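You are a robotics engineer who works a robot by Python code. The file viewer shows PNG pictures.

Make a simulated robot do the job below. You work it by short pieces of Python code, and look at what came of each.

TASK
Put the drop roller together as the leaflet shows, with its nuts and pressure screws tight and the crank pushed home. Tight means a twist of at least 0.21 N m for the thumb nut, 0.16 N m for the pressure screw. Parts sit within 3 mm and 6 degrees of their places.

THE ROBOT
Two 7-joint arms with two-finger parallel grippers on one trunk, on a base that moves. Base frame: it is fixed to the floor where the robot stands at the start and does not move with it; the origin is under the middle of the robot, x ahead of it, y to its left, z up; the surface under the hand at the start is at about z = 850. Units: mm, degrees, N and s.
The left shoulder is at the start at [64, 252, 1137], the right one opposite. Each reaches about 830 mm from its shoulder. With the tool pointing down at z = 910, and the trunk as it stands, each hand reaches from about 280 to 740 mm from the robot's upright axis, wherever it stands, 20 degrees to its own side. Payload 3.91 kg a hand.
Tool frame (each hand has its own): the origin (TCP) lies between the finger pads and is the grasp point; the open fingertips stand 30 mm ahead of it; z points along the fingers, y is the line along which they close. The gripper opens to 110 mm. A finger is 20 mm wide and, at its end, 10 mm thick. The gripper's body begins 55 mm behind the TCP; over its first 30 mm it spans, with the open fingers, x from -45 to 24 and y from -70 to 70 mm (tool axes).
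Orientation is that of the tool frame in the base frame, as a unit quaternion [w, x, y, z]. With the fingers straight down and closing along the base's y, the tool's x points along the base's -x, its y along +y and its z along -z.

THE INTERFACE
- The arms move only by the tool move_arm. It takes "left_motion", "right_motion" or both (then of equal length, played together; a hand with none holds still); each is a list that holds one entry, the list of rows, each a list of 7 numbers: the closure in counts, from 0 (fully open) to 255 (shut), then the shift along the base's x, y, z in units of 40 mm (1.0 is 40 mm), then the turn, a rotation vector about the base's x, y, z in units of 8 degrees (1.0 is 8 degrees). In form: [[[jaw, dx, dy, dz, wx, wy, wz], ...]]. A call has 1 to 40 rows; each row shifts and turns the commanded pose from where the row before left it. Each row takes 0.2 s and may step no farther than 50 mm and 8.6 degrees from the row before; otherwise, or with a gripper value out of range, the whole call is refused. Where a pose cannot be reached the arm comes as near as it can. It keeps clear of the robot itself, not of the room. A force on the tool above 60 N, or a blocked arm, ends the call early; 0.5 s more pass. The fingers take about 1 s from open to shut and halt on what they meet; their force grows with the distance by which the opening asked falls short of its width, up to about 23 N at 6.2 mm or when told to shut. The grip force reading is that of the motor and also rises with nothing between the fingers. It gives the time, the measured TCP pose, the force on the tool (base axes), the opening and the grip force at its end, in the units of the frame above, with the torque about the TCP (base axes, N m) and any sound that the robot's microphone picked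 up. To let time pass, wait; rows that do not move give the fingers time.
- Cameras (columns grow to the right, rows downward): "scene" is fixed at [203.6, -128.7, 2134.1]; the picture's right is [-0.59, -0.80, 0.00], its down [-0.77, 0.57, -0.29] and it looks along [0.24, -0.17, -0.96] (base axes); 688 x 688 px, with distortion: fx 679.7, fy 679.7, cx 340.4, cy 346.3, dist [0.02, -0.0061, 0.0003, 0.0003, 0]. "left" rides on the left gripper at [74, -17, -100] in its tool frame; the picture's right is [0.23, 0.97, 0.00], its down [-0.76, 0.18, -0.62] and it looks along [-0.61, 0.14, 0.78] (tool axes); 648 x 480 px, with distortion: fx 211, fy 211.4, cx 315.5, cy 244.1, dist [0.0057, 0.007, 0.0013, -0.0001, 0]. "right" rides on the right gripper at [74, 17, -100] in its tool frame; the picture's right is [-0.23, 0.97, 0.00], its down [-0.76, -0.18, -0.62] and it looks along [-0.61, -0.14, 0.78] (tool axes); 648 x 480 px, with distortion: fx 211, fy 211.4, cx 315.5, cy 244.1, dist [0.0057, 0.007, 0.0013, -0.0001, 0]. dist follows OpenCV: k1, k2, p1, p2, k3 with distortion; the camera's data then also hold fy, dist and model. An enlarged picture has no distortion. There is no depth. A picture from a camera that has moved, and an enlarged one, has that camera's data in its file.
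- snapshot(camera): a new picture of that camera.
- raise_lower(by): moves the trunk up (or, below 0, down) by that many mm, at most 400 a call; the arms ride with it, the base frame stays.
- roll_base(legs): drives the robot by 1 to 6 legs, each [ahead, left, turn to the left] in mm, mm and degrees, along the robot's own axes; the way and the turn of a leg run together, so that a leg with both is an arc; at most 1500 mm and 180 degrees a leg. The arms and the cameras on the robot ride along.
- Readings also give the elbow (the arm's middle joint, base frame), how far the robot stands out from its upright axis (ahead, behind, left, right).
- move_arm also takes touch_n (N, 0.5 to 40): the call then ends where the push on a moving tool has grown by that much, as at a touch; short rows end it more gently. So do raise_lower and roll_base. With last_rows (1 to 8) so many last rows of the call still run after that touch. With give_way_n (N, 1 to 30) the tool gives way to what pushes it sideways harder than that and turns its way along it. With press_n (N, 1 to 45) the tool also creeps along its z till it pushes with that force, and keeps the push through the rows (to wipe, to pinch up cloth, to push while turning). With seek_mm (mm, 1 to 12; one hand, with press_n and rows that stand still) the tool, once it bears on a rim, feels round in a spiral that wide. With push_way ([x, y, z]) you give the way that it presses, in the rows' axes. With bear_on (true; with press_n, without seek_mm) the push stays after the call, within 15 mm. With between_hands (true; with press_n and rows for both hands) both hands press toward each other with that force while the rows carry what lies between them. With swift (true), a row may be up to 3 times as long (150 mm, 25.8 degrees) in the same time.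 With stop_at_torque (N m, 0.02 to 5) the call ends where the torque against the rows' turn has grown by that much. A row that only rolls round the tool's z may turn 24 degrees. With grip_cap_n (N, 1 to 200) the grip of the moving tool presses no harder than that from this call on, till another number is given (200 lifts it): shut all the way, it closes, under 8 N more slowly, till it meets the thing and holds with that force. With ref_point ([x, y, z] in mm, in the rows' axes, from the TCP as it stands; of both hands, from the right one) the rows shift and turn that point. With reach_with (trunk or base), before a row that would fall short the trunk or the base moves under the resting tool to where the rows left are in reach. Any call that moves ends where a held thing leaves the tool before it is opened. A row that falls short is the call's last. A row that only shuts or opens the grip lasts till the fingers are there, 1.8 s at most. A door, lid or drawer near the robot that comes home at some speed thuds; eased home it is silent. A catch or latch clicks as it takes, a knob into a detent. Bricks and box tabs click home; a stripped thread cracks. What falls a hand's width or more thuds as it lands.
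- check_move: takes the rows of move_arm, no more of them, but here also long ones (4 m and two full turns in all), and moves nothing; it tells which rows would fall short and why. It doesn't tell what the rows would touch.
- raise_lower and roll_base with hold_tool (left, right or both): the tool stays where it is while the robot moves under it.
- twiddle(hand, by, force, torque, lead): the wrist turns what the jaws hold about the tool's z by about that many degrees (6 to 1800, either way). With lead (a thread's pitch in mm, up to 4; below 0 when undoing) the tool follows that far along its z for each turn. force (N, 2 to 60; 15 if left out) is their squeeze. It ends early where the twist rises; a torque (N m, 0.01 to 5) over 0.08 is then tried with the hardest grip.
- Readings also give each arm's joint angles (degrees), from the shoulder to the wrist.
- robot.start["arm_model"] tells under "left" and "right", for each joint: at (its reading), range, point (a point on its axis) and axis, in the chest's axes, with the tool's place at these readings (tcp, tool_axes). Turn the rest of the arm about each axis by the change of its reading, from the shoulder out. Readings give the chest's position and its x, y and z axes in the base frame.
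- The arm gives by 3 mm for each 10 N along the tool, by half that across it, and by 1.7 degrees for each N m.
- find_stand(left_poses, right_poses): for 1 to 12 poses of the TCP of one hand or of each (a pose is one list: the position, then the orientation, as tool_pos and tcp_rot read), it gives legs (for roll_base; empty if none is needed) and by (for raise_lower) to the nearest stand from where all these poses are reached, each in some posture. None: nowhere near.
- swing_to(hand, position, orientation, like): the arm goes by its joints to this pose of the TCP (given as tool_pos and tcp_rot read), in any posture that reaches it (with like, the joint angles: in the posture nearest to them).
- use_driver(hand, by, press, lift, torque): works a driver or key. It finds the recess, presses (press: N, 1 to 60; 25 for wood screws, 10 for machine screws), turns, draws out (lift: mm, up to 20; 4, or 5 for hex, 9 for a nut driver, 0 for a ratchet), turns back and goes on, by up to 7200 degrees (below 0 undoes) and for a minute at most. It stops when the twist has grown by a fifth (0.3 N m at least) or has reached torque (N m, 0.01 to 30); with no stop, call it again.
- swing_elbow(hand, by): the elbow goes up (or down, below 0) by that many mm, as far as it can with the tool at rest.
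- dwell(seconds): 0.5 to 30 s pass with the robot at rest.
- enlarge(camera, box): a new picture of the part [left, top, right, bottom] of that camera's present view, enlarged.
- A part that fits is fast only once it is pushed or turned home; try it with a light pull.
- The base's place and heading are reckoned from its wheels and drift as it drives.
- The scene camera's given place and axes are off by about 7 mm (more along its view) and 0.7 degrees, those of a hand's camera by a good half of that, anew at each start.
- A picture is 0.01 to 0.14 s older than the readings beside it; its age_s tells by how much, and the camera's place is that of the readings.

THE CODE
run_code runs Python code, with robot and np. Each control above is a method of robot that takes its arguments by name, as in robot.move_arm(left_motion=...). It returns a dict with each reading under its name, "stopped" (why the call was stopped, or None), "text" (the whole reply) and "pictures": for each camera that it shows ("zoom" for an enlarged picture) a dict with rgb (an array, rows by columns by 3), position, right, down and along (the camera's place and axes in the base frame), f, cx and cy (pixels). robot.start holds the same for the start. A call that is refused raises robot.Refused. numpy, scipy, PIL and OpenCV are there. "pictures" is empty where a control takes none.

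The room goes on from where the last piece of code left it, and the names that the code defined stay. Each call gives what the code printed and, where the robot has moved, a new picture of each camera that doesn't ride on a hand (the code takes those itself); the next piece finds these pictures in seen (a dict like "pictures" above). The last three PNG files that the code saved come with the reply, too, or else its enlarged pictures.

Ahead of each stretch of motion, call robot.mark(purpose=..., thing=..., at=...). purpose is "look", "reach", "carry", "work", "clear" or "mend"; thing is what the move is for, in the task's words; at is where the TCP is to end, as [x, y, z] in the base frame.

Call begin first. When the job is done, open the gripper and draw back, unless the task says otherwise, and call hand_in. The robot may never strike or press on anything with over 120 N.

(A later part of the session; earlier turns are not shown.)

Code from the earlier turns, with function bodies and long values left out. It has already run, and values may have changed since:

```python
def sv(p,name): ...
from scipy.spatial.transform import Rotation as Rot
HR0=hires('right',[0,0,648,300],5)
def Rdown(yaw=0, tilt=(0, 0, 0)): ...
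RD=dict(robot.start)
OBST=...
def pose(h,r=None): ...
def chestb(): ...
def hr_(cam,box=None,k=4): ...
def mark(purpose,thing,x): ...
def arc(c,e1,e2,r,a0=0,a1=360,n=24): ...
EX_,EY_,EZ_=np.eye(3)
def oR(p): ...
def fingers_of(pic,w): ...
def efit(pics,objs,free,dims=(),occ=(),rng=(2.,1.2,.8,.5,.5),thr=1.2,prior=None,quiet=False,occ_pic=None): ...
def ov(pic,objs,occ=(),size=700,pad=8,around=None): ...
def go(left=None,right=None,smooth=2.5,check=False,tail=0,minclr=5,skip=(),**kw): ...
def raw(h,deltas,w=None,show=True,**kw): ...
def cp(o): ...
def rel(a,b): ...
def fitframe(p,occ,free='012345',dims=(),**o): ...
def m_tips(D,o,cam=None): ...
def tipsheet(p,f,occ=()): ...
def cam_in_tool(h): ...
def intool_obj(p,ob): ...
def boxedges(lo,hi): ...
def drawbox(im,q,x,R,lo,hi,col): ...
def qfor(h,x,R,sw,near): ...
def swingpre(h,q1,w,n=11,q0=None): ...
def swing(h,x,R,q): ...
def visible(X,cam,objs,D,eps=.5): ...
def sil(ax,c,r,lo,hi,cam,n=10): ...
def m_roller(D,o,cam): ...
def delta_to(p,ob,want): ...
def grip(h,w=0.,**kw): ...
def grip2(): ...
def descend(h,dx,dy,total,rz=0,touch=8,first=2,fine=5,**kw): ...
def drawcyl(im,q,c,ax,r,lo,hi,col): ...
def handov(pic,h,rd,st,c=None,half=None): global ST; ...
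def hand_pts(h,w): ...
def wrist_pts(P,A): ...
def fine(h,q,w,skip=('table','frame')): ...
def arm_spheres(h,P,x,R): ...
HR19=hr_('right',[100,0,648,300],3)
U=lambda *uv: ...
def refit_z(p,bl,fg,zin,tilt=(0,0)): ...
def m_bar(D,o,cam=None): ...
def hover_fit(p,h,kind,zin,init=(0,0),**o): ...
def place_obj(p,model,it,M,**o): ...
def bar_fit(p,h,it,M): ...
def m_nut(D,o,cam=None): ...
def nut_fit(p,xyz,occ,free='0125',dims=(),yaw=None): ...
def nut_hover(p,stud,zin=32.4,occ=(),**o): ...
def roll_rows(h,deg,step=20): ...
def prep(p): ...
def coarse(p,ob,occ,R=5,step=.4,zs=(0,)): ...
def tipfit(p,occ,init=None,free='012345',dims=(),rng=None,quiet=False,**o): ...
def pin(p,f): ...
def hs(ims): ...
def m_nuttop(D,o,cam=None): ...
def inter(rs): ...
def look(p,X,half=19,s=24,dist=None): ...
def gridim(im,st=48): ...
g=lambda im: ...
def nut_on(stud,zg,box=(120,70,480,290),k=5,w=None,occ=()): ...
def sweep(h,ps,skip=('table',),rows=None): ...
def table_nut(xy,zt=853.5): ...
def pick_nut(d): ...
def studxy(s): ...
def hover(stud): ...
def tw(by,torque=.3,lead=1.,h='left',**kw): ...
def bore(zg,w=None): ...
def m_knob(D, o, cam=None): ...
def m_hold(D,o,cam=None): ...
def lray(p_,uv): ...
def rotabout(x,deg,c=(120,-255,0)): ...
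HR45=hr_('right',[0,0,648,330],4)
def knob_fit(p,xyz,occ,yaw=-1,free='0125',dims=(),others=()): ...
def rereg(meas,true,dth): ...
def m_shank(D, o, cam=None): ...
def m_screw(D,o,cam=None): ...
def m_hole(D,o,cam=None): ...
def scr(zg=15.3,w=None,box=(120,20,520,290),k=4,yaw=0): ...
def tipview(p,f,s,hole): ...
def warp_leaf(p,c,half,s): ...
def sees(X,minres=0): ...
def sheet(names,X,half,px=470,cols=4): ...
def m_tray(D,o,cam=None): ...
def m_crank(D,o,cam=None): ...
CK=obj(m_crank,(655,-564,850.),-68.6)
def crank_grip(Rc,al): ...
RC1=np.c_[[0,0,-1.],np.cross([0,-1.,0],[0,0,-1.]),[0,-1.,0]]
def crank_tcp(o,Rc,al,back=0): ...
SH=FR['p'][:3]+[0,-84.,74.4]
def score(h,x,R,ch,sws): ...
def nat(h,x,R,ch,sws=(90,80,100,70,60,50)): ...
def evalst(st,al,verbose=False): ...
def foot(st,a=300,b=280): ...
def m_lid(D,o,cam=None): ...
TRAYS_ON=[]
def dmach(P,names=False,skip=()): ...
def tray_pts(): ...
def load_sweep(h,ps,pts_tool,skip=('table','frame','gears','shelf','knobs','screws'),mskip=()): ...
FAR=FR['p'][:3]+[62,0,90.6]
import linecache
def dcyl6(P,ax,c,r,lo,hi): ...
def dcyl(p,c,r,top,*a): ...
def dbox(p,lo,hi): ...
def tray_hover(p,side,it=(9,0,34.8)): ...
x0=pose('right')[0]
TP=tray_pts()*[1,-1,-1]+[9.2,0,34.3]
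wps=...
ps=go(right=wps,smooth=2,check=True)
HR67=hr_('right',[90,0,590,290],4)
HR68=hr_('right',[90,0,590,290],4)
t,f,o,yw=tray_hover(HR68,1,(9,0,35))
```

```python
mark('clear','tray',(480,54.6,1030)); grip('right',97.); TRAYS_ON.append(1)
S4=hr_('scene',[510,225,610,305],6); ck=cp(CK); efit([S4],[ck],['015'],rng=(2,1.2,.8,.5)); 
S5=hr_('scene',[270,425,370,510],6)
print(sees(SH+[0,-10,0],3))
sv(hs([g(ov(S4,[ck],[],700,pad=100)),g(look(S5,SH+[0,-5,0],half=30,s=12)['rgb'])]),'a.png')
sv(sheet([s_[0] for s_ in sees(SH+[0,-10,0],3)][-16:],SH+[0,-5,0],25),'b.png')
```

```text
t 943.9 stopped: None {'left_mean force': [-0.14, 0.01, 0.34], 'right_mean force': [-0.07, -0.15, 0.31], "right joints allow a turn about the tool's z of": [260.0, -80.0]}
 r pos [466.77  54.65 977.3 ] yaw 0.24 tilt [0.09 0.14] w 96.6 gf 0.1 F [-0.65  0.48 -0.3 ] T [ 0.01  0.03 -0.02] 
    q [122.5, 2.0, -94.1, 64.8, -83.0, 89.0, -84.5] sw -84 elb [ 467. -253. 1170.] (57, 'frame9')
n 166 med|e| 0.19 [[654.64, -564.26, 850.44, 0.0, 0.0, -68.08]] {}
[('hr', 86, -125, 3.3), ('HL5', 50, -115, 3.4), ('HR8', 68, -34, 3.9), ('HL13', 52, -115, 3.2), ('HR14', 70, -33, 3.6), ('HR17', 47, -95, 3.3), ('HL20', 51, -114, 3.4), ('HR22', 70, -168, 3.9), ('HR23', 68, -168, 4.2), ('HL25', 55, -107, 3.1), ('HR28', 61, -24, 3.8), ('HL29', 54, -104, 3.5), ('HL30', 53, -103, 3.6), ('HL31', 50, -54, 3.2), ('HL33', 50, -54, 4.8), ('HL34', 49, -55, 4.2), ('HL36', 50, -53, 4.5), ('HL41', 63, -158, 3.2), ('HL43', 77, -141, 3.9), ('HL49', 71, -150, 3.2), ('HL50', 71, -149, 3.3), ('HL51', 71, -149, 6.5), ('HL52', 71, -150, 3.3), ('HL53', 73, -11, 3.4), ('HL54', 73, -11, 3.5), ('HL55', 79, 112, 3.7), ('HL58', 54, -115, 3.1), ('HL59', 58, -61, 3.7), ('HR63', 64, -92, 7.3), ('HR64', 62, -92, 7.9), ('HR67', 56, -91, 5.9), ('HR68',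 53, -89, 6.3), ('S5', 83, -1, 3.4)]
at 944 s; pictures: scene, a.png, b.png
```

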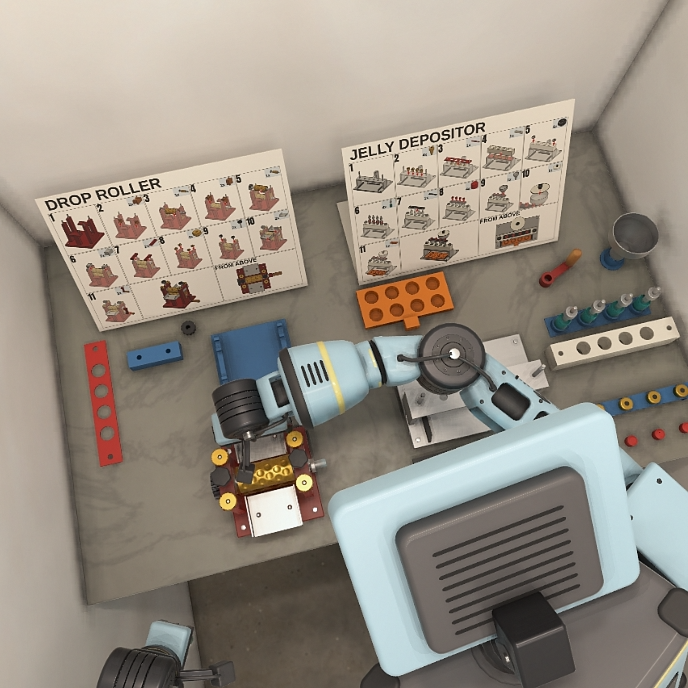

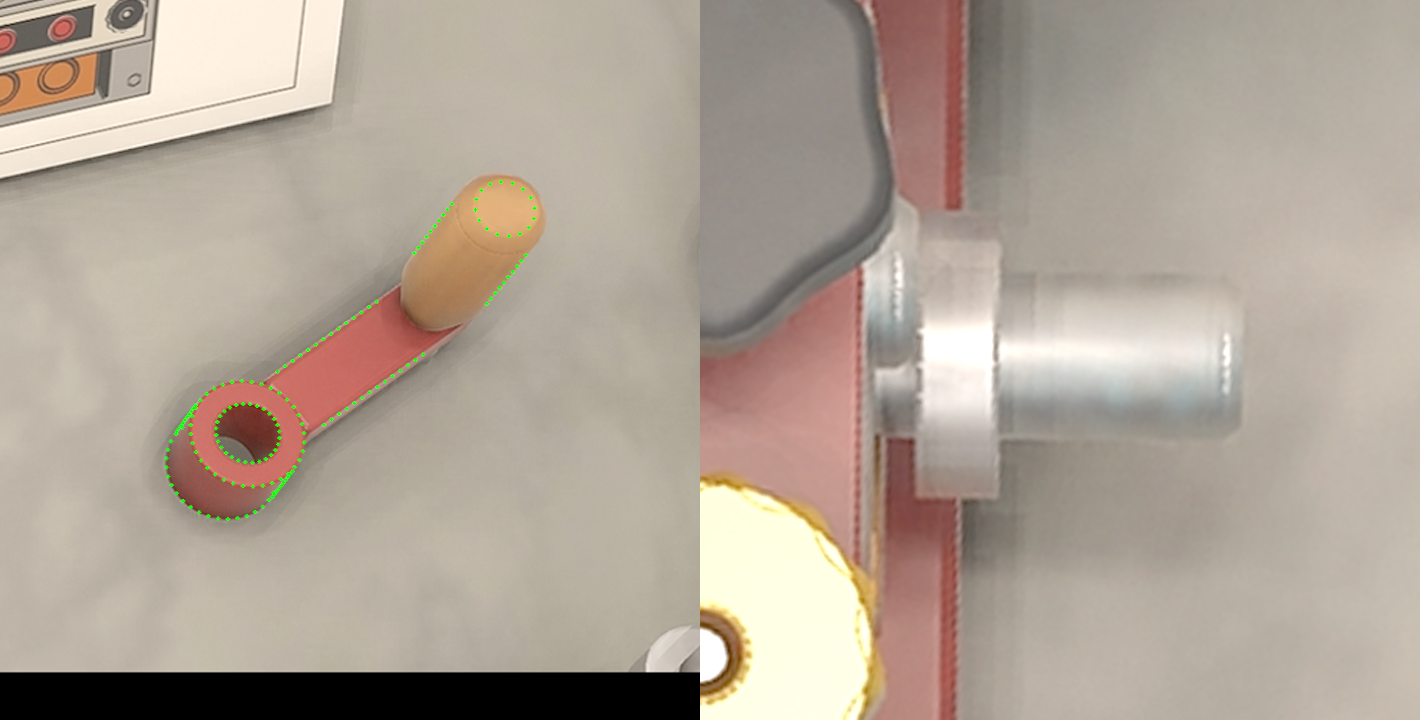

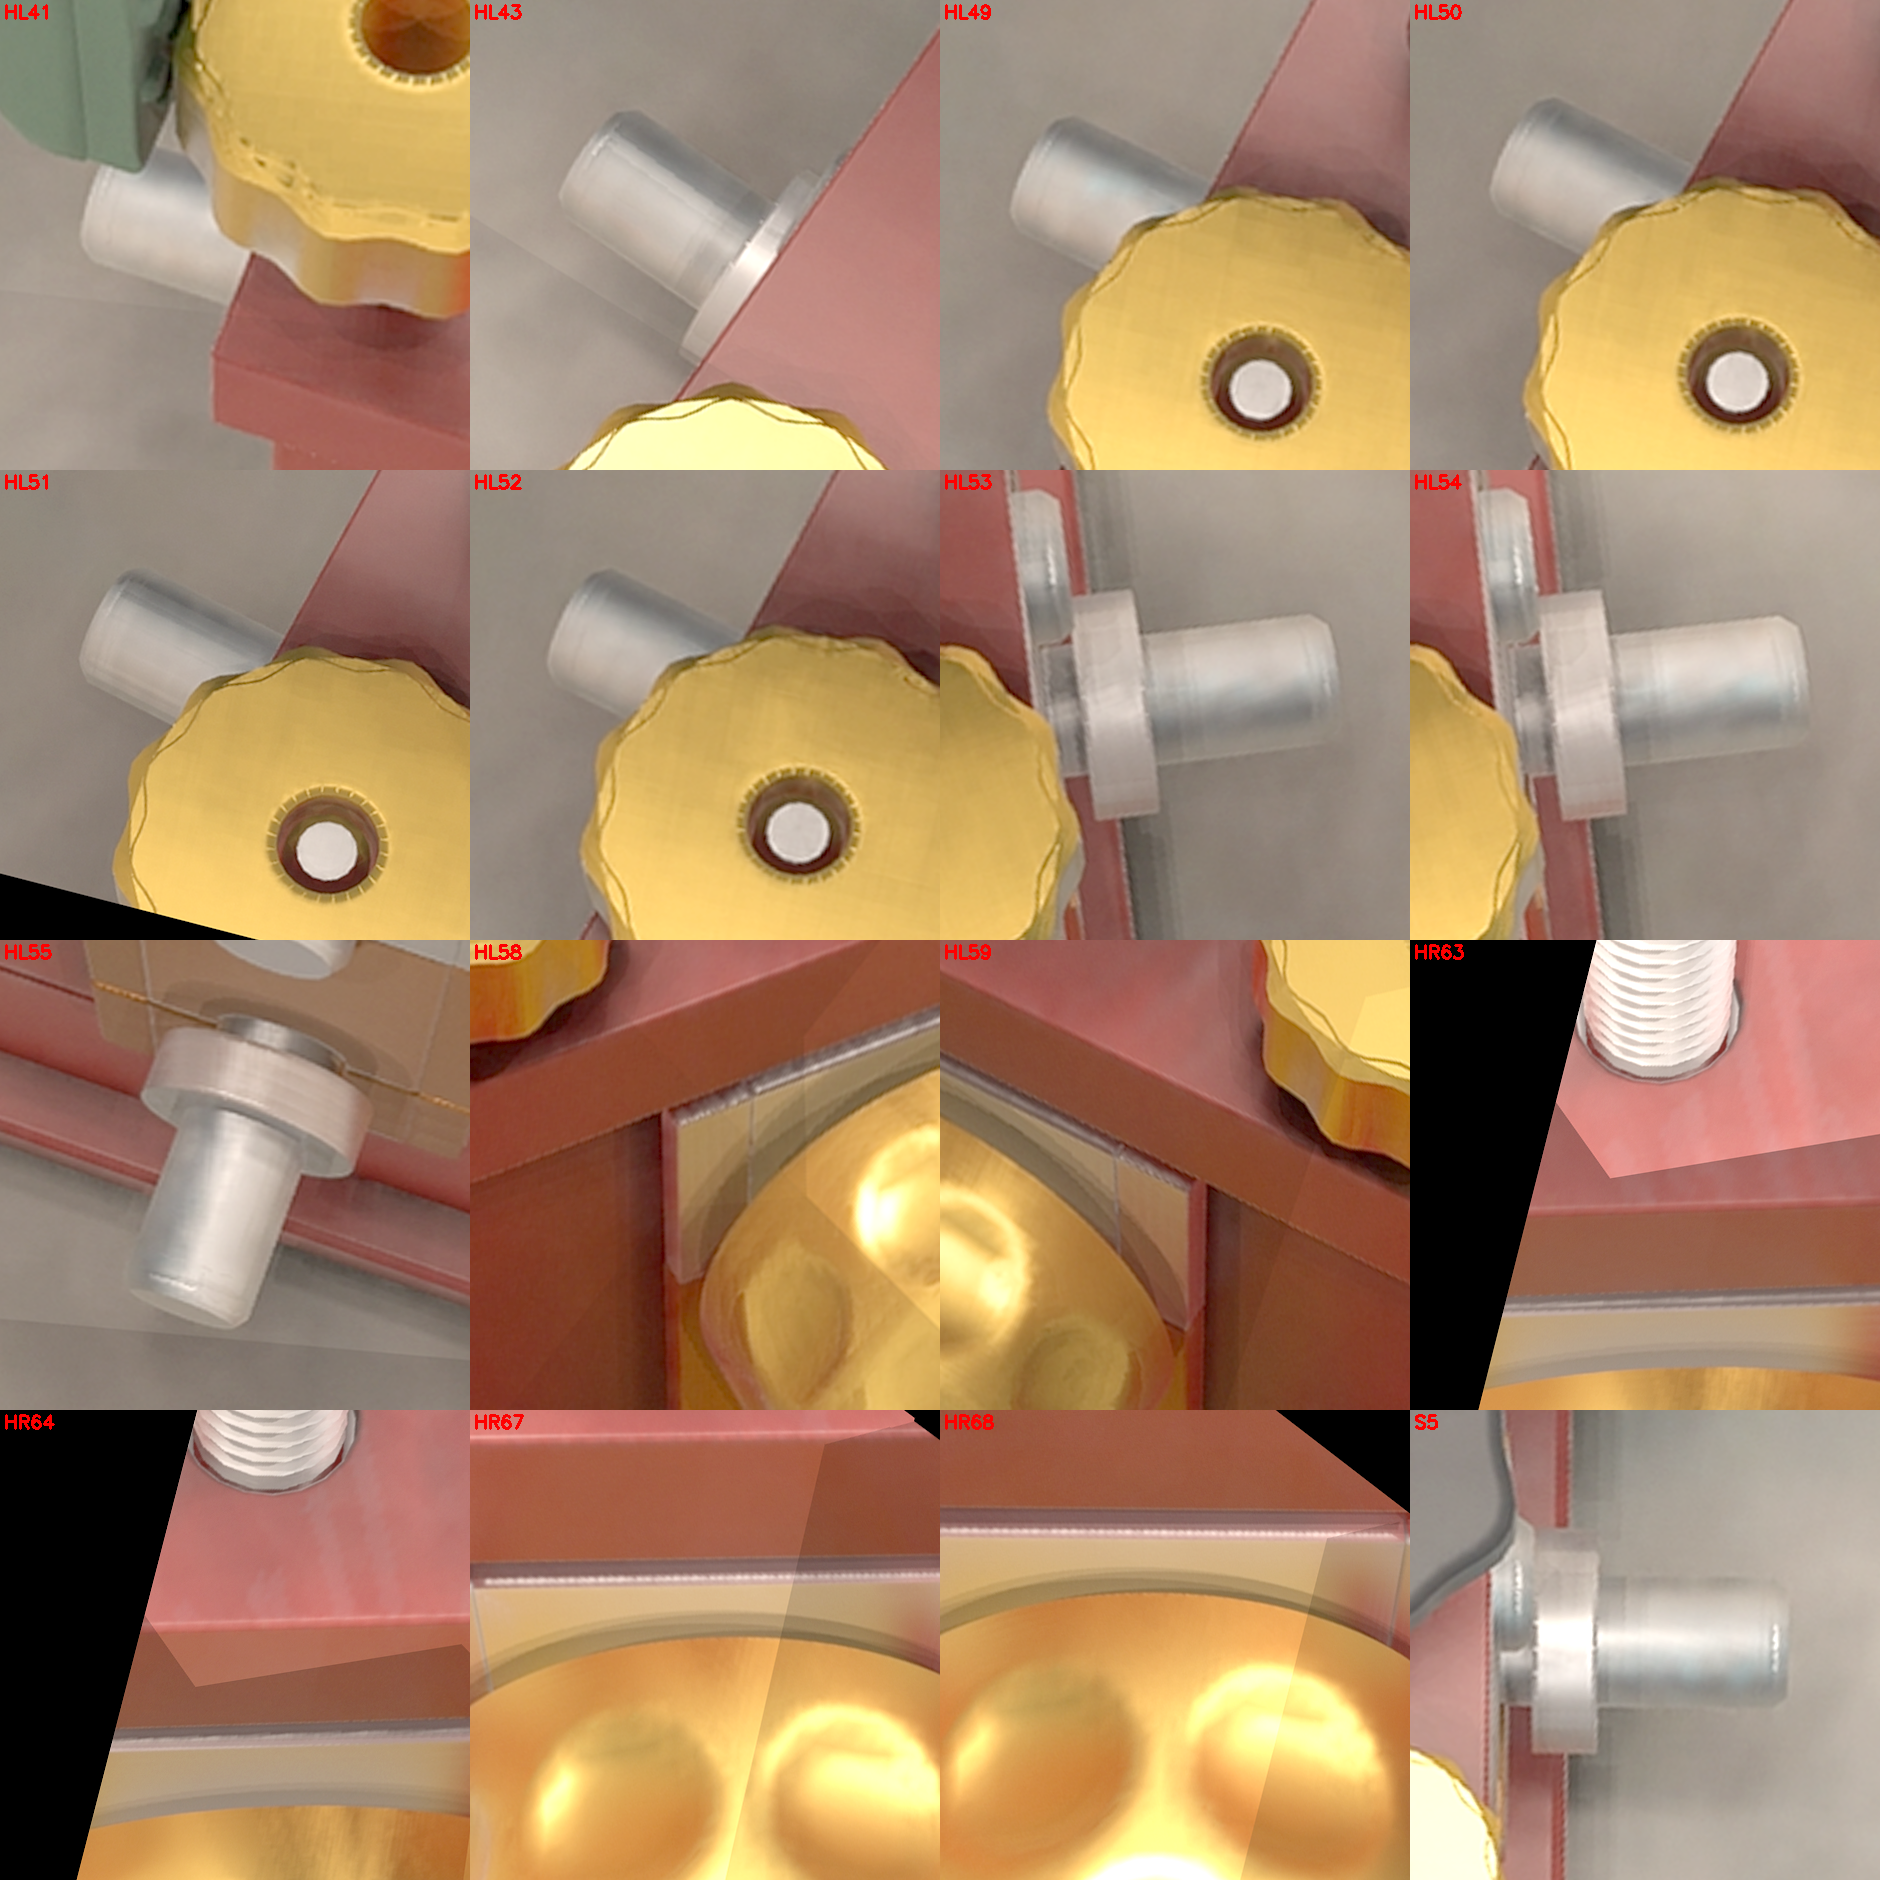

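```python
CK['p'][:2]=(654.6,-564.4); CK['p'][5]=-68.0; RC0=oR(CK['p'])
OBST['mould']=lambda p:dbox(p,[625,-395,850],[735,-215,890]); OBST['jbase']=lambda p:dbox(p,[392,-482,850],[568,-215,866])
def cgrip(o,Rc,al,back=0,tip=(7.,9.)):
    a=np.radians(al); z=Rc@np.array([np.sin(a),0,-np.cos(a)]); x=Rc@np.array([-np.cos(a),0,-np.sin(a)]); R=Rot.from_matrix(np.c_[x,np.cross(z,x),z])
    return np.array(o,float)+Rc@np.array([tip[0],0,tip[1]])-z*(30+back),R
x0=pose('right')[0]
for al in (35,42):
    xp,Rp=cgrip(CK['p'][:3],RC0,al); xb=cgrip(CK['p'][:3],RC0,al,45)[0]; print(al,xp,xb)
    from scipy.spatial.transform import Slerp
    sl=Slerp([0,1],Rot.concatenate([Rdown(0),Rp]))
    wps=[(x0+[3,0,26],None,97,16),((510,35,1035),None,90),((590,-170,1040),sl(.3),60,42),((635,-400,1020),sl(.75),44,42),(xb+[0,4,30],Rp,44,30),(xb,None,44,20),(xp,None,44,12)]
    ps=go(right=wps,smooth=2,check=True); load_sweep('right',ps['right'],None)
```

```text
35 [ 650.78 -554.94  884.02] [ 641.11 -531.    920.88]
 pre r: 27 rows; min clr (29, 'rwallE') row 25 ; margins [33, 25, 28, 31, 42, 7, 83] err 0.0 ; end q [127, 83, -119, 109, -122, 94, -50] sw -77
every row is in reach
0 [467, 55, 981] 0 hand (5.4, 'tray1') (204.7, 'jelly')  arm (63, 'knobs9')
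1 [469, 54, 992] 0 hand (4.7, 'tray1') (206.6, 'jelly')  arm (71, 'knobs9')
2 [480, 49, 1009] 0 hand (18.5, 'tray1') (207.7, 'jelly')  arm (88, 'knobs9')
3 [501, 35, 1026] 0 hand (35.1, 'tray1') (201.9, 'jelly')  arm (108, 'knobs9')
4 [520, 8, 1035] -2 hand (47.9, 'tray1') (184.0, 'jelly')  arm (120, 'knobs9')
5 [535, -29, 1037] -6 hand (58.8, 'tray1') (155.9, 'jelly')  arm (129, 'knobs9')
6 [550, -67, 1037] -10 hand (80.6, 'tray1') (130.9, 'jelly')  arm (143, 'knobs9')
7 [564, -105, 1038] -13 hand (104.4, 'knob') (112.9, 'jelly')  arm (155, 'jelly2')
8 [579, -143, 1039] -17 hand (122.6, 'knob') (105.3, 'jelly')  arm (153, 'jelly2')
9 [591, -181, 1038] -21 hand (143.7, 'knob') (107.5, 'jelly')  arm (152, 'jelly2')
10 [600, -220, 1036] -26 hand (162.7, 'nut') (99.8, 'tube')  arm (153, 'jelly2')
11 [608, -260, 1032] -32 hand (185.2, 'nut') (75.9, 'tube')  arm (154, 'jelly2')
12 [615, -300, 1029] -37 hand (211.9, 'nut') (63.4, 'tube')  arm (156, 'jelly2')
13 [623, -339, 1025] -42 hand (241.8, 'nut') (66.8, 'tube')  arm (146, 'rwallE')
14 [630, -378, 1021] -47 hand (273.3, 'nut') (84.2, 'tube')  arm (121, 'rwallE')
15 [635, -411, 1013] -52 hand (299.8, 'nut') (89.3, 'mould')  arm (100, 'rwallE')
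16 [637, -438, 1000] -55 hand (319.8, 'bar') (82.7, 'mould')  arm (84, 'rwallE')
17 [638, -463, 986] -59 hand (340.1, 'bar') (65.6, 'pistons')  arm (68, 'rwallE')
18 [639, -488, 972] -63 hand (362.1, 'bar') (45.7, 'pistons')  arm (54, 'rwallE')
19 [640, -512, 958] -66 hand (382.4, 'shaft') (33.0, 'pistons')  arm (43, 'rwallE')
20 [641, -526, 941] -68 hand (392.2, 'nut') (28.2, 'pistons')  arm (36, 'rwallE')
21 [642, -532, 925] -68 hand (394.7, 'nut') (22.9, 'pistons')  arm (34, 'rwallE')
22 [643, -537, 912] -68 hand (398.5, 'bar') (10.6, 'pistons')  arm (33, 'rwallE')
23 [646, -543, 903] -68 hand (404.0, 'bar') (5.6, 'pistons')  arm (31, 'rwallE')
24 [648, -549, 893] -68 hand (408.9, 'base') (5.6, 'pistons')  arm (30, 'rwallE')
25 [650, -553, 886] -68 hand (412.6, 'base') (5.5, 'pistons')  arm (29, 'rwallE')
26 [651, -555, 884] -68 hand (413.9, 'base') (5.5, 'pistons')  arm (29, 'rwallE')
42 [ 649.7  -552.28  881.74] [ 638.42 -524.36  915.18]
 pre r: 26 rows; min clr (40, 'rwallE') row 24 ; margins [32, 25, 25, 29, 38, 5, 83] err 0.0 ; end q [127, 80, -122, 109, -126, 98, -45] sw -75
every row is in reach
0 [467, 55, 981] 0 hand (5.4, 'tray1') (204.7, 'jelly')  arm (63, 'knobs9')
1 [470, 54, 993] 0 hand (4.9, 'tray1') (206.8, 'jelly')  arm (72, 'knobs9')
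2 [482, 49, 1011] 0 hand (20.5, 'tray1') (207.6, 'jelly')  arm (90, 'knobs9')
3 [504, 32, 1028] 0 hand (36.8, 'tray1') (200.1, 'jelly')  arm (110, 'knobs9')
4 [523, 2, 1036] -3 hand (49.7, 'tray1') (179.4, 'jelly')  arm (121, 'knobs9')
5 [538, -37, 1037] -7 hand (61.7, 'tray1') (150.2, 'jelly')  arm (130, 'knobs9')
6 [553, -76, 1038] -10 hand (88.6, 'tray1') (125.8, 'jelly')  arm (145, 'knobs9')
7 [569, -115, 1039] -14 hand (104.9, 'knob') (110.1, 'jelly')  arm (156, 'jelly2')
8 [583, -154, 1039] -18 hand (123.8, 'knob') (105.7, 'jelly')  arm (154, 'jelly2')
9 [594, -195, 1038] -23 hand (144.0, 'nut') (109.9, 'jelly')  arm (154, 'jelly2')
10 [603, -236, 1034] -28 hand (163.6, 'nut') (89.8, 'tube')  arm (154, 'jelly2')
11 [611, -277, 1031] -33 hand (188.4, 'nut') (69.7, 'tube')  arm (156, 'jelly2')
12 [619, -318, 1027] -39 hand (217.5, 'nut') (64.4, 'tube')  arm (158, 'jelly2')
13 [627, -359, 1024] -44 hand (250.2, 'nut') (76.7, 'tube')  arm (141, 'rwallE')
14 [633, -396, 1017] -49 hand (280.8, 'bar') (93.4, 'mould')  arm (117, 'rwallE')
15 [636, -425, 1004] -54 hand (304.1, 'bar') (83.7, 'tube')  arm (99, 'rwallE')
16 [636, -451, 988] -57 hand (324.4, 'bar') (64.2, 'tube')  arm (84, 'rwallE')
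17 [637, -476, 973] -61 hand (341.5, 'nut') (50.4, 'tube')  arm (70, 'rwallE')
18 [638, -501, 957] -65 hand (354.9, 'nut') (35.4, 'pistons')  arm (57, 'rwallE')
19 [638, -518, 939] -67 hand (364.2, 'nut') (28.9, 'pistons')  arm (50, 'rwallE')
20 [639, -524, 922] -68 hand (367.9, 'bar') (26.9, 'pistons')  arm (48, 'rwallE')
21 [641, -530, 909] -68 hand (372.5, 'bar') (13.8, 'pistons')  arm (46, 'rwallE')
22 [644, -537, 900] -68 hand (379.5, 'bar') (5.6, 'pistons')  arm (44, 'rwallE')
23 [647, -545, 891] -68 hand (386.9, 'bar') (5.6, 'pistons')  arm (42, 'rwallE')
24 [649, -550, 884] -68 hand (392.5, 'shaft') (5.6, 'pistons')  arm (40, 'rwallE')
25 [650, -552, 882] -68 hand (394.0, 'shaft') (5.6, 'pistons')  arm (40, 'rwallE')
at 944 s; pictures: scene
```

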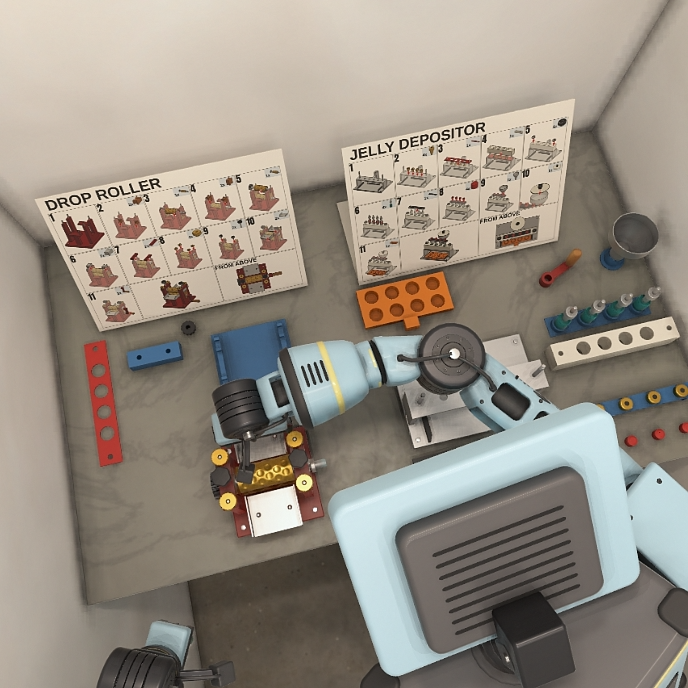

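```python
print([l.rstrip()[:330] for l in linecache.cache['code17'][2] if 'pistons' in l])
S6=hr_('scene',[530,275,630,350],6)
nm=[s_[0] for s_ in sees((560,-550,930),1.2)]; print(sees((560,-550,930),1.2))
ims=[]
for nme in nm[:8]:
    L=look(globals()[nme],(560,-550,915),half=60,s=3.9); im=g(L['rgb']); ims.append(gridim(im,52)[:468,:468])
while len(ims)%4: ims.append(ims[0]*0)
sv(np.vstack([np.hstack(ims[i:i+4]) for i in range(0,len(ims),4)]),'a.png')
```

```text
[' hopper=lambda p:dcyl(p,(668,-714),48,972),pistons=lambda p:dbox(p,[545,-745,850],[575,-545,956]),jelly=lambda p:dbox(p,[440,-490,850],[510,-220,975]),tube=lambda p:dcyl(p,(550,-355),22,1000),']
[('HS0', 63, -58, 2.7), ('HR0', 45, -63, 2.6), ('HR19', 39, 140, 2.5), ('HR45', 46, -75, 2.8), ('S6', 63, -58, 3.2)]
at 944 s; pictures: a.png
```

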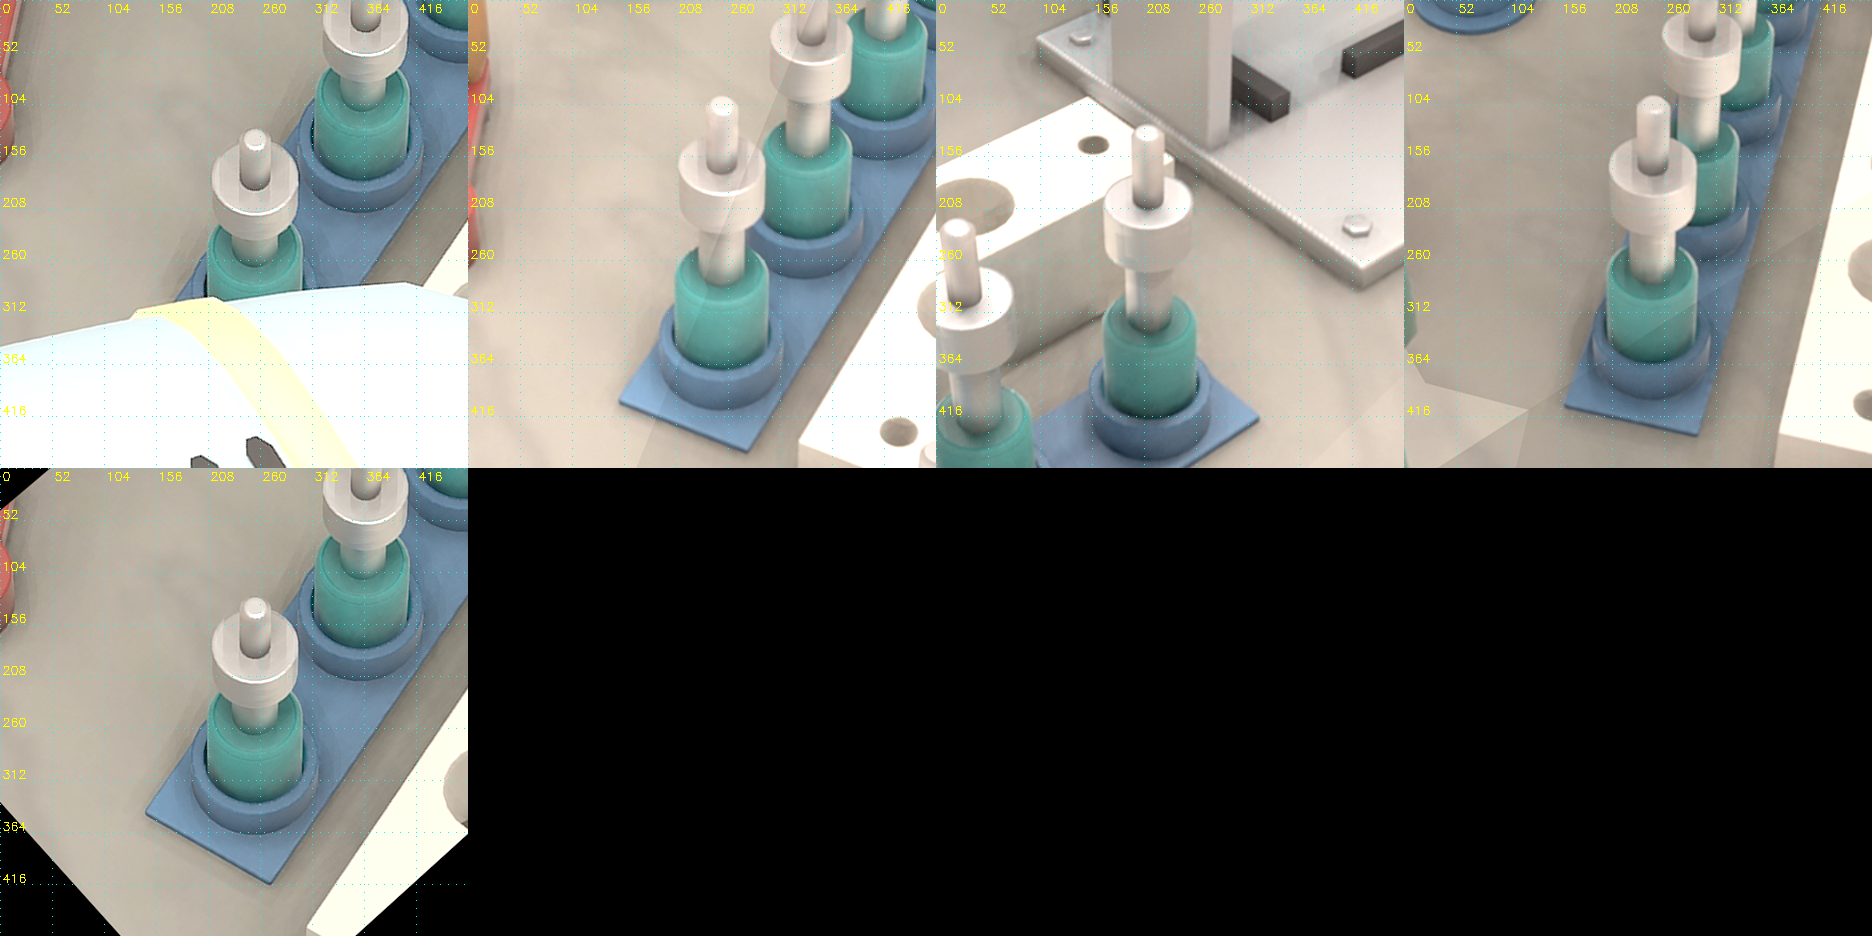

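```python
def lray2(p_,uv):
    L=look(p_,(560,-550,915),half=60,s=3.9); d=L['along']+(uv[0]-L['cx'])/L['f']*L['right']+(uv[1]-L['cy'])/L['f']*L['down']; return L['position'],d/np.linalg.norm(d)
top=inter([lray2(HR0,(722-468,104)),lray2(HR19,(1147-936,132)),lray2(HR45,(1653-1404,104)),lray2(S6,(255,607-468))]); disc=inter([lray2(HR0,(721-468,164)),lray2(HR19,(1148-936,200)),lray2(HR45,(1652-1404,165)),lray2(S6,(255,646-468))]); print(top,disc)
PX=top[0]
OBST['pistons']=lambda p:np.minimum.reduce([np.minimum.reduce([dcyl(p,(PX[0],PX[1]-51*i),4.5,PX[2]),dcyl(p,(PX[0],PX[1]-51*i),12.5,disc[0][2]),dcyl(p,(PX[0],PX[1]-51*i),20,868)]) for i in range(4)])
for al in (35,40,45):
    xp,Rp=cgrip(CK['p'][:3],RC0,al); H_=Rp.apply(hand_pts('right',44))+xp; print(al,sorted((round(float(f_(H_).min()),1),n_) for n_,f_ in OBST.items())[:4])
    for dv in (-28,0):
        xi,Ri=cgrip(SH+[0,dv,0],RC1,al); H_=Ri.apply(hand_pts('right',26 if dv else 44))+xi; o_=nat('right',xi,Ri,chestb()); print('   ins',xi.round(),dmach(H_),sorted((round(float(f_(H_).min()),1),n_) for n_,f_ in OBST.items() if n_ not in('frame','knobs','shelf','gears'))[:2],None if o_ is None else (o_[:3],o_[3].round()))
```

```text
(array([ 559.68, -559.07,  952.33]), [np.float64(0.8960904407423356), np.float64(1.749645367084395), np.float64(1.011437910238429), np.float64(0.4475951446142895)]) (array([ 559.68, -558.99,  931.54]), [np.float64(0.8143689827583367), np.float64(1.7412983264467692), np.float64(0.8989431183690497), np.float64(0.35250177077364725)])
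35 [(0.0, 'table'), (12.5, 'pistons'), (34.8, 'mould'), (50.4, 'leafJ')]
   ins [396. -91. 936.] [(12.8, 'shaft'), (31.3, 'collar')] [(26.3, 'jelly'), (45.2, 'table')] ((90, 8, (34, 'jelly9')), array([ 104.,   51.,  -96.,  136., -146.,   40.,   49.]))
   ins [396. -63. 936.] [(10.5, 'collar'), (12.8, 'blocks')] [(43.9, 'jelly'), (45.2, 'table')] ((90, 12, (31, 'jelly7')), array([ 105.,   46.,  -97.,  132., -146.,   40.,   51.]))
40 [(0.0, 'table'), (12.5, 'pistons'), (20.6, 'mould'), (50.8, 'leafJ')]
   ins [396. -89. 938.] [(12.2, 'shaft'), (30.6, 'collar')] [(35.2, 'jelly'), (45.7, 'table')] ((90, 9, (43, 'jelly9')), array([ 106.,   49.,  -96.,  135., -137.,   45.,   45.]))
   ins [396. -61. 938.] [(10.3, 'collar'), (12.1, 'blocks')] [(45.7, 'table'), (52.8, 'jelly')] ((90, 13, (34, 'jelly6')), array([ 107.,   44.,  -96.,  131., -137.,   45.,   47.]))
45 [(0.0, 'table'), (8.7, 'mould'), (12.5, 'pistons'), (42.3, 'jbase')]
   ins [396. -88. 940.] [(11.6, 'shaft'), (29.9, 'collar')] [(45.0, 'jelly'), (46.3, 'table')] ((90, 10, (53, 'jelly9')), array([ 109.,   47.,  -95.,  134., -130.,   49.,   42.]))
   ins [396. -60. 940.] [(10.2, 'collar'), (11.4, 'blocks')] [(46.3, 'table'), (63.6, 'jelly')] ((90, 15, (39, 'jelly6')), array([ 109.,   42.,  -95.,  129., -130.,   49.,   43.]))
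at 944 s; pictures: none, as the robot has not moved
```

```python
AL=38; xp,Rp=cgrip(CK['p'][:3],RC0,AL); xb=cgrip(CK['p'][:3],RC0,AL,40)[0]; sl=Slerp([0,1],Rot.concatenate([Rdown(0),Rp]))
wps=[(x0+[3,0,28],None,97,16),((510,35,1038),None,97),((590,-170,1040),sl(.3),60,42),((635,-400,1020),sl(.75),44,42),(xb+[0,4,30],Rp,44,30),(xb,None,44,18)]
mark('reach','crank',xp); go(right=wps,smooth=2)
HR69=hr_('right',[220,90,450,290],5); p=HR69; fg=fingers_of(p,44); ck=cp(CK); coarse(p,ck,[fg],R=5,step=.7); efit([p],[ck],['0125'],occ=[fg],rng=(2,1.2,.8,.6,.5)); print(intool_obj(p,ck))
sv(g(ov(p,[ck],[fg],1000,pad=60)),'a.png')
```

```text
pre r: 23 rows; min clr (39, 'rwallE') row 21 ; margins [32, 25, 29, 30, 43, 6, 83] err 0.0 ; end q [130, 81, -118, 112, -121, 102, -47] sw -79
t 948.7 stopped: None {"right joints allow a turn about the tool's z of": [220.0, -130.0]}
 r pos [ 639.65 -530.    912.5 ] yaw -68.30 tilt [-35.52 -14.13] w 44.4 gf 0.1 F [0.51 0.33 0.2 ] T [0.   0.   0.03] 
    q [128.3, 81.1, -115.9, 112.9, -121.5, 102.8, -46.2] sw -80 elb [ 443. -680. 1139.] (38, 'rwallE')
n 161 med|e| 0.14 [[656.25, -561.46, 849.99, 0.0, 0.0, -68.06]] {}
(array([11.34,  3.32, 70.87]), array([[-0.79,  0.01, -0.62],
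       [ 0.01,  1.  ,  0.  ],
       [ 0.62, -0.  , -0.79]]))
at 949 s; pictures: scene, a.png
```

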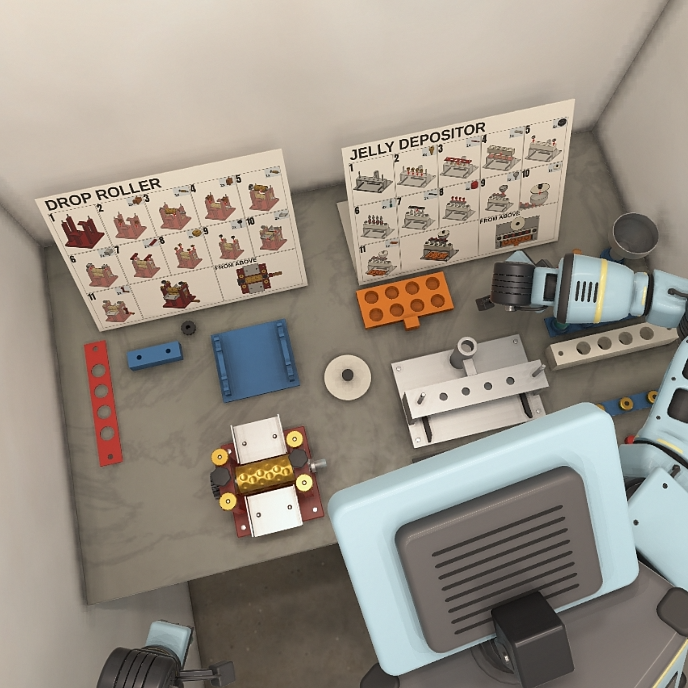

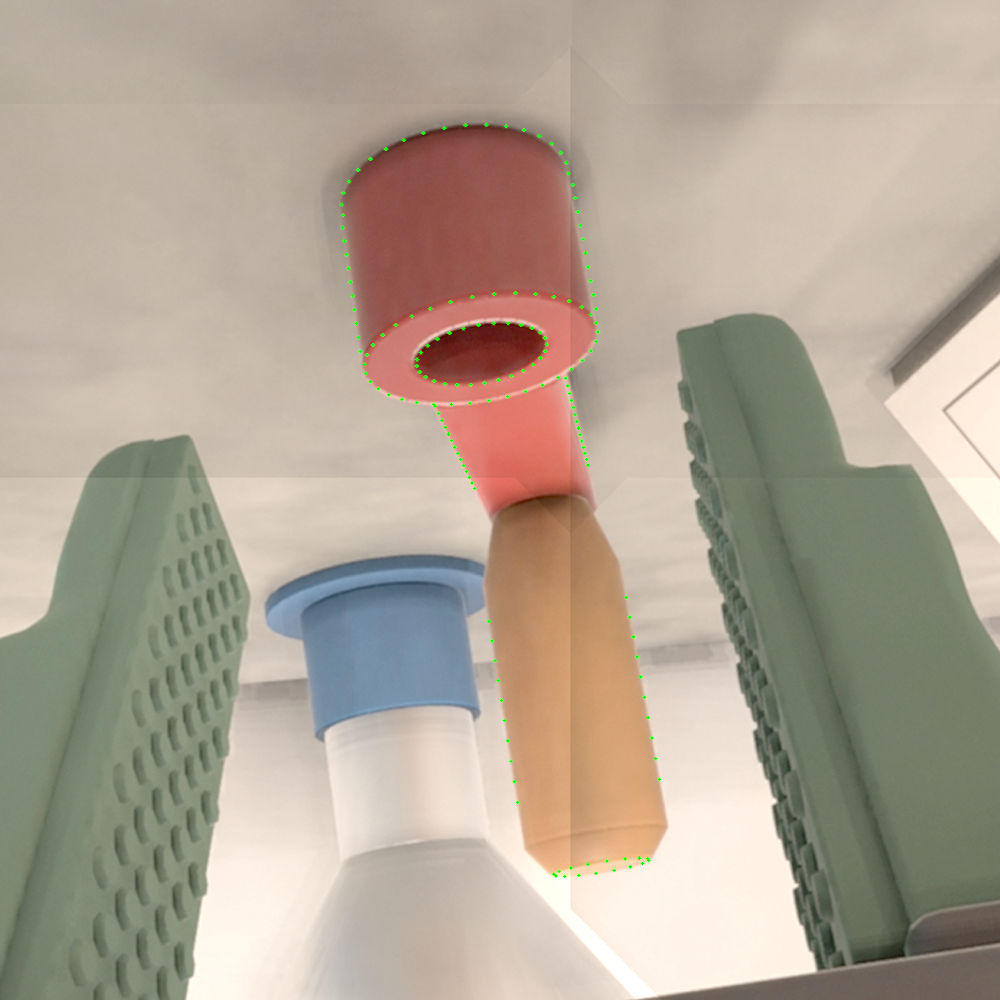

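```python
WANT=Rp.inv().apply(CK['p'][:3]-xp); MC=Rp.as_matrix().T@RC0; d=delta_to(p,ck,WANT); print(WANT,d)
za=pose('right')[1].apply([0,0,1.]); lat=d-za*(d@za); ax=d@za
r=raw('right',[(*(lat+za*12),0,0,.25),za*(ax-12)*.5,za*(ax-12)*.3,za*(ax-12)*.2],touch_n=5)
HR70=hr_('right',[250,140,430,300],5); p=HR70; fg=fingers_of(p,44); ck=place_obj(p,m_crank,WANT,MC,cap=False); efit([p],[ck],['0125'],occ=[fg],rng=(2,1.2,.8,.6,.5)); it=intool_obj(p,ck)[0]; print(it)
sv(g(ov(p,[ck],[fg],900,pad=60)),'a.png')
if not r['stopped'] and np.linalg.norm(it-WANT)<2.5: grip('right',0.)
```

```text
[11.06 -0.   32.78] [ 11.72 -20.46 -30.1 ]
t 950.6 stopped: None {"right joints allow a turn about the tool's z of": [220.0, -120.0]}
 r pos [ 651.57 -550.23  882.6 ] yaw -67.96 tilt [-35.42 -14.39] w 44.4 gf 0.1 F [ 0.13 -0.05  0.9 ] T [0.06 0.01 0.  ] 
    q [124.7, 81.7, -117.2, 109.0, -124.4, 96.7, -47.9] sw -77 elb [ 441. -683. 1133.] (33, 'rwallE')
n 136 med|e| 0.12 [[656.73, -562.29, 849.85, -0.06, -0.16, -68.39]] {}
[10.09 -1.34 35.06]
at 951 s; pictures: scene, a.png
```

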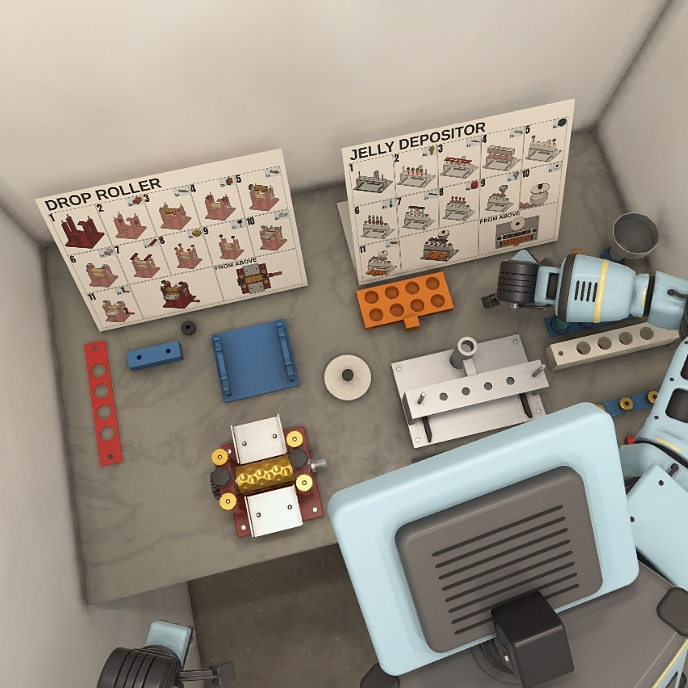

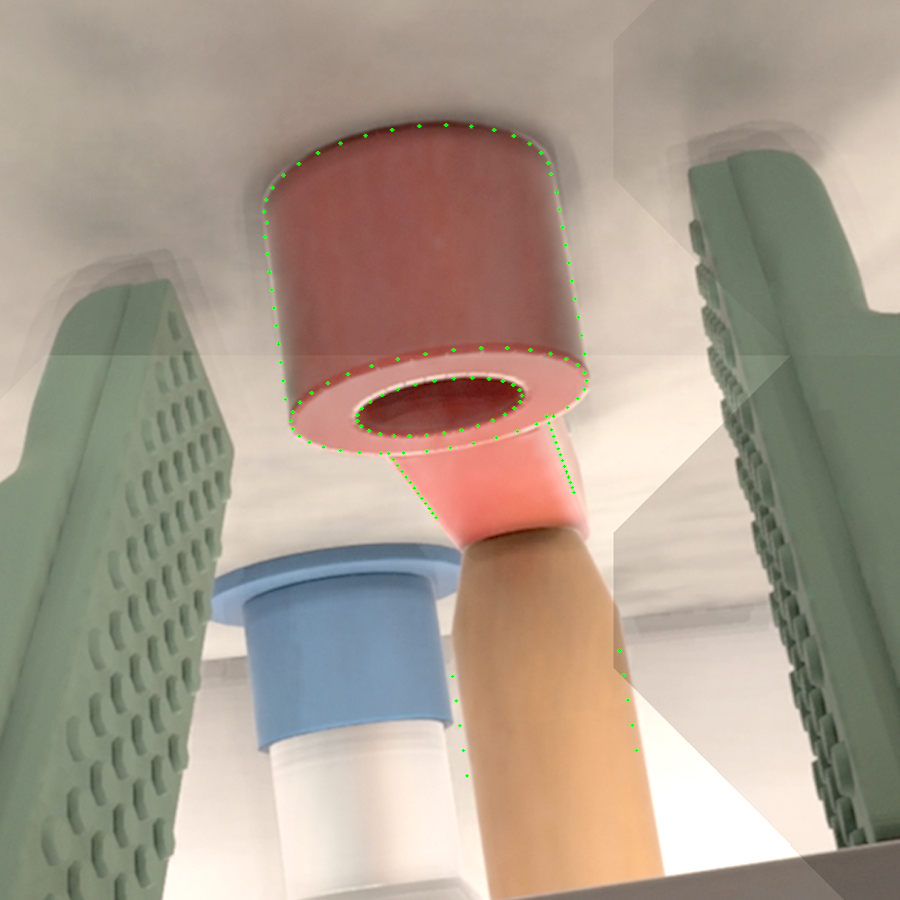

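```python
d=delta_to(p,ck,WANT+[0,0,.5]); print(d)
r=raw('right',[d],show=False); grip('right',0.); assert 22<RD['right_gripper_width']<28
HR71=hr_('right',[250,140,430,300],3.5); p=HR71; fg=fingers_of(p,25.5); ck=place_obj(p,m_crank,WANT,MC,cap=False); efit([p],[ck],['0125'],occ=[fg],rng=(2,1.2,.8,.6,.5)); IT,MC2=intool_obj(p,ck); print(IT,MC2)
sv(g(ov(p,[ck],[fg],900,pad=60)),'a.png')
def crank_pts():
    P_=[arc((0,0,z),EX_,EY_,13,n=16)[0] for z in(0,10,20)]+[arc((54.4,0,z),EX_,EY_,10,n=12)[0] for z in(0,20,35,50,65,72)]+[np.array([(x,y,z) for x in(20,30,40,50,62) for y in(-8,8) for z in(8,18)])]
    return np.concatenate(P_)
CP=crank_pts()@MC2.T+IT
def tcp_for(o,Rc,IT,M): R=Rot.from_matrix(Rc@M.T); return np.array(o)-R.apply(IT),R
x0,R0=pose('right'); xi,Ri=tcp_for(SH+[0,-30,0],RC1,IT,MC2); sl=Slerp([0,1],Rot.concatenate([R0,Ri])); print(xi,np.degrees((Ri*R0.inv()).magnitude()))
wps=[(x0+[0,3,30],None,None,14),((645,-500,1000),sl(.1),None,32),((615,-370,1075),sl(.35),None),((530,-215,1085),sl(.65),None),((425,-135,1020),sl(.93),None),(xi+[0,-14,25],Ri,None,25),(xi,None,None,14)]
ps=go(right=wps,smooth=2,check=True); load_sweep('right',ps['right'],CP)
```

```text
[-0.54 -2.23 -0.8 ]
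t 951.8 stopped: None {'left_mean force': [-0.23, 0.14, 0.24], 'right_mean force': [0.24, 0.15, -0.08], "right joints allow a turn about the tool's z of": [220.0, -120.0]}
 r pos [ 651.08 -552.62  881.8 ] yaw -67.87 tilt [-35.28 -14.45] w 24.4 gf 22.4 F [0.59 0.15 0.4 ] T [ 0.   -0.03  0.02] 
    q [124.6, 82.1, -117.2, 109.1, -124.7, 96.5, -48.0] sw -77 elb [ 439. -684. 1132.] (32, 'rwallE')
n 122 med|e| 0.12 [[655.8, -564.13, 850.05, -0.15, -0.32, -67.6]] {}
[11.13 -0.37 32.95] [[-0.79  0.   -0.62]
 [ 0.01  1.    0.  ]
 [ 0.62 -0.   -0.79]]
[396.04 -92.22 936.91] 92.28802853439758
 pre r: 26 rows; min clr (31, 'rwallE') row 1 ; margins [30, 64, 30, 5, 24, 5, 121] err 0.0 ; end q [106, 50, -96, 135, -140, 43, 47] sw -90
every row is in reach
0 [651, -552, 885] -68 hand (404.6, 'bar') (13.8, 'pistons') load (552.4, 'base') (42.6, 'hopper') arm (32, 'rwallE')
1 [651, -551, 895] -68 hand (404.2, 'bar') (16.3, 'pistons') load (551.5, 'base') (43.6, 'hopper') arm (31, 'rwallE')
2 [651, -548, 911] -68 hand (403.5, 'bar') (24.4, 'pistons') load (547.9, 'base') (47.4, 'hopper') arm (31, 'rwallE')
3 [650, -537, 933] -68 hand (401.3, 'nut') (40.0, 'pistons') load (538.0, 'base') (56.3, 'hopper') arm (33, 'rwallE')
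4 [648, -522, 960] -69 hand (397.1, 'bar') (55.0, 'pistons') load (524.4, 'base') (70.4, 'pistons') arm (38, 'rwallE')
5 [645, -506, 987] -70 hand (384.3, 'bar') (70.4, 'pistons') load (510.6, 'base') (77.7, 'pistons') arm (45, 'rwallE')
6 [641, -483, 1009] -71 hand (369.1, 'bar') (86.0, 'pistons') load (489.1, 'shaft') (88.1, 'pistons') arm (54, 'rwallE')
7 [634, -454, 1027] -72 hand (351.6, 'nut') (107.6, 'pistons') load (460.5, 'shaft') (96.8, 'pistons') arm (63, 'rwallE')
8 [627, -424, 1044] -73 hand (337.0, 'nut') (108.6, 'tube') load (429.4, 'bar') (107.8, 'tube') arm (73, 'rwallE')
9 [620, -394, 1061] -75 hand (326.7, 'nut') (98.0, 'tube') load (397.4, 'bar') (99.5, 'tube') arm (84, 'rwallE')
10 [610, -364, 1073] -76 hand (316.4, 'nut') (94.6, 'tube') load (364.4, 'bar') (95.2, 'tube') arm (93, 'rwallE')
11 [595, -333, 1077] -77 hand (303.2, 'nut') (94.8, 'tube') load (328.9, 'bar') (73.4, 'tube') arm (100, 'rwallE')
12 [578, -302, 1079] -78 hand (287.4, 'nut') (96.0, 'tube') load (292.6, 'bar') (60.3, 'tube') arm (108, 'rwallE')
13 [561, -271, 1081] -80 hand (260.5, 'nut') (98.6, 'jelly') load (256.5, 'nut') (65.3, 'tube') arm (116, 'rwallE')
14 [544, -240, 1083] -81 hand (223.4, 'nut') (84.6, 'jelly') load (220.6, 'nut') (80.2, 'jelly') arm (125, 'rwallE')
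15 [524, -214, 1079] -82 hand (188.5, 'nut') (71.4, 'jelly') load (186.5, 'nut') (58.8, 'jelly') arm (131, 'rwallE')
16 [500, -192, 1067] -84 hand (157.0, 'nut') (64.2, 'jelly') load (154.8, 'nut') (37.6, 'jelly') arm (132, 'rwallE')
17 [475, -173, 1051] -85 hand (129.2, 'nut') (69.8, 'jelly') load (126.0, 'nut') (10.9, 'jelly') arm (135, 'rwallE')
18 [450, -154, 1035] -87 hand (105.7, 'nut') (61.0, 'jelly') load (100.8, 'nut') (24.2, 'jelly') arm (111, 'jelly9')
19 [429, -137, 1019] -88 hand (86.8, 'knob') (44.9, 'jelly') load (68.9, 'shaft') (29.6, 'jelly') arm (89, 'jelly9')
20 [415, -125, 1000] -89 hand (71.4, 'shaft') (40.3, 'jelly') load (47.8, 'shaft') (47.4, 'jelly') arm (70, 'jelly9')
21 [405, -115, 980] -90 hand (50.9, 'shaft') (37.6, 'jelly') load (34.8, 'shaft') (62.2, 'jelly') arm (55, 'jelly9')
22 [398, -106, 962] -90 hand (34.2, 'shaft') (33.0, 'jelly') load (24.8, 'shaft') (72.2, 'jbase') arm (45, 'jelly9')
23 [396, -99, 949] -90 hand (22.2, 'shaft') (32.6, 'jelly') load (16.6, 'shaft') (77.4, 'jbase') arm (40, 'jelly9')
24 [396, -94, 940] -90 hand (15.7, 'shaft') (31.1, 'jelly') load (12.1, 'shaft') (81.9, 'jbase') arm (38, 'jelly9')
25 [396, -92, 937] -90 hand (13.9, 'shaft') (30.0, 'jelly') load (11.7, 'shaft') (83.6, 'jbase') arm (37, 'jelly9')
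at 952 s; pictures: scene, a.png
```

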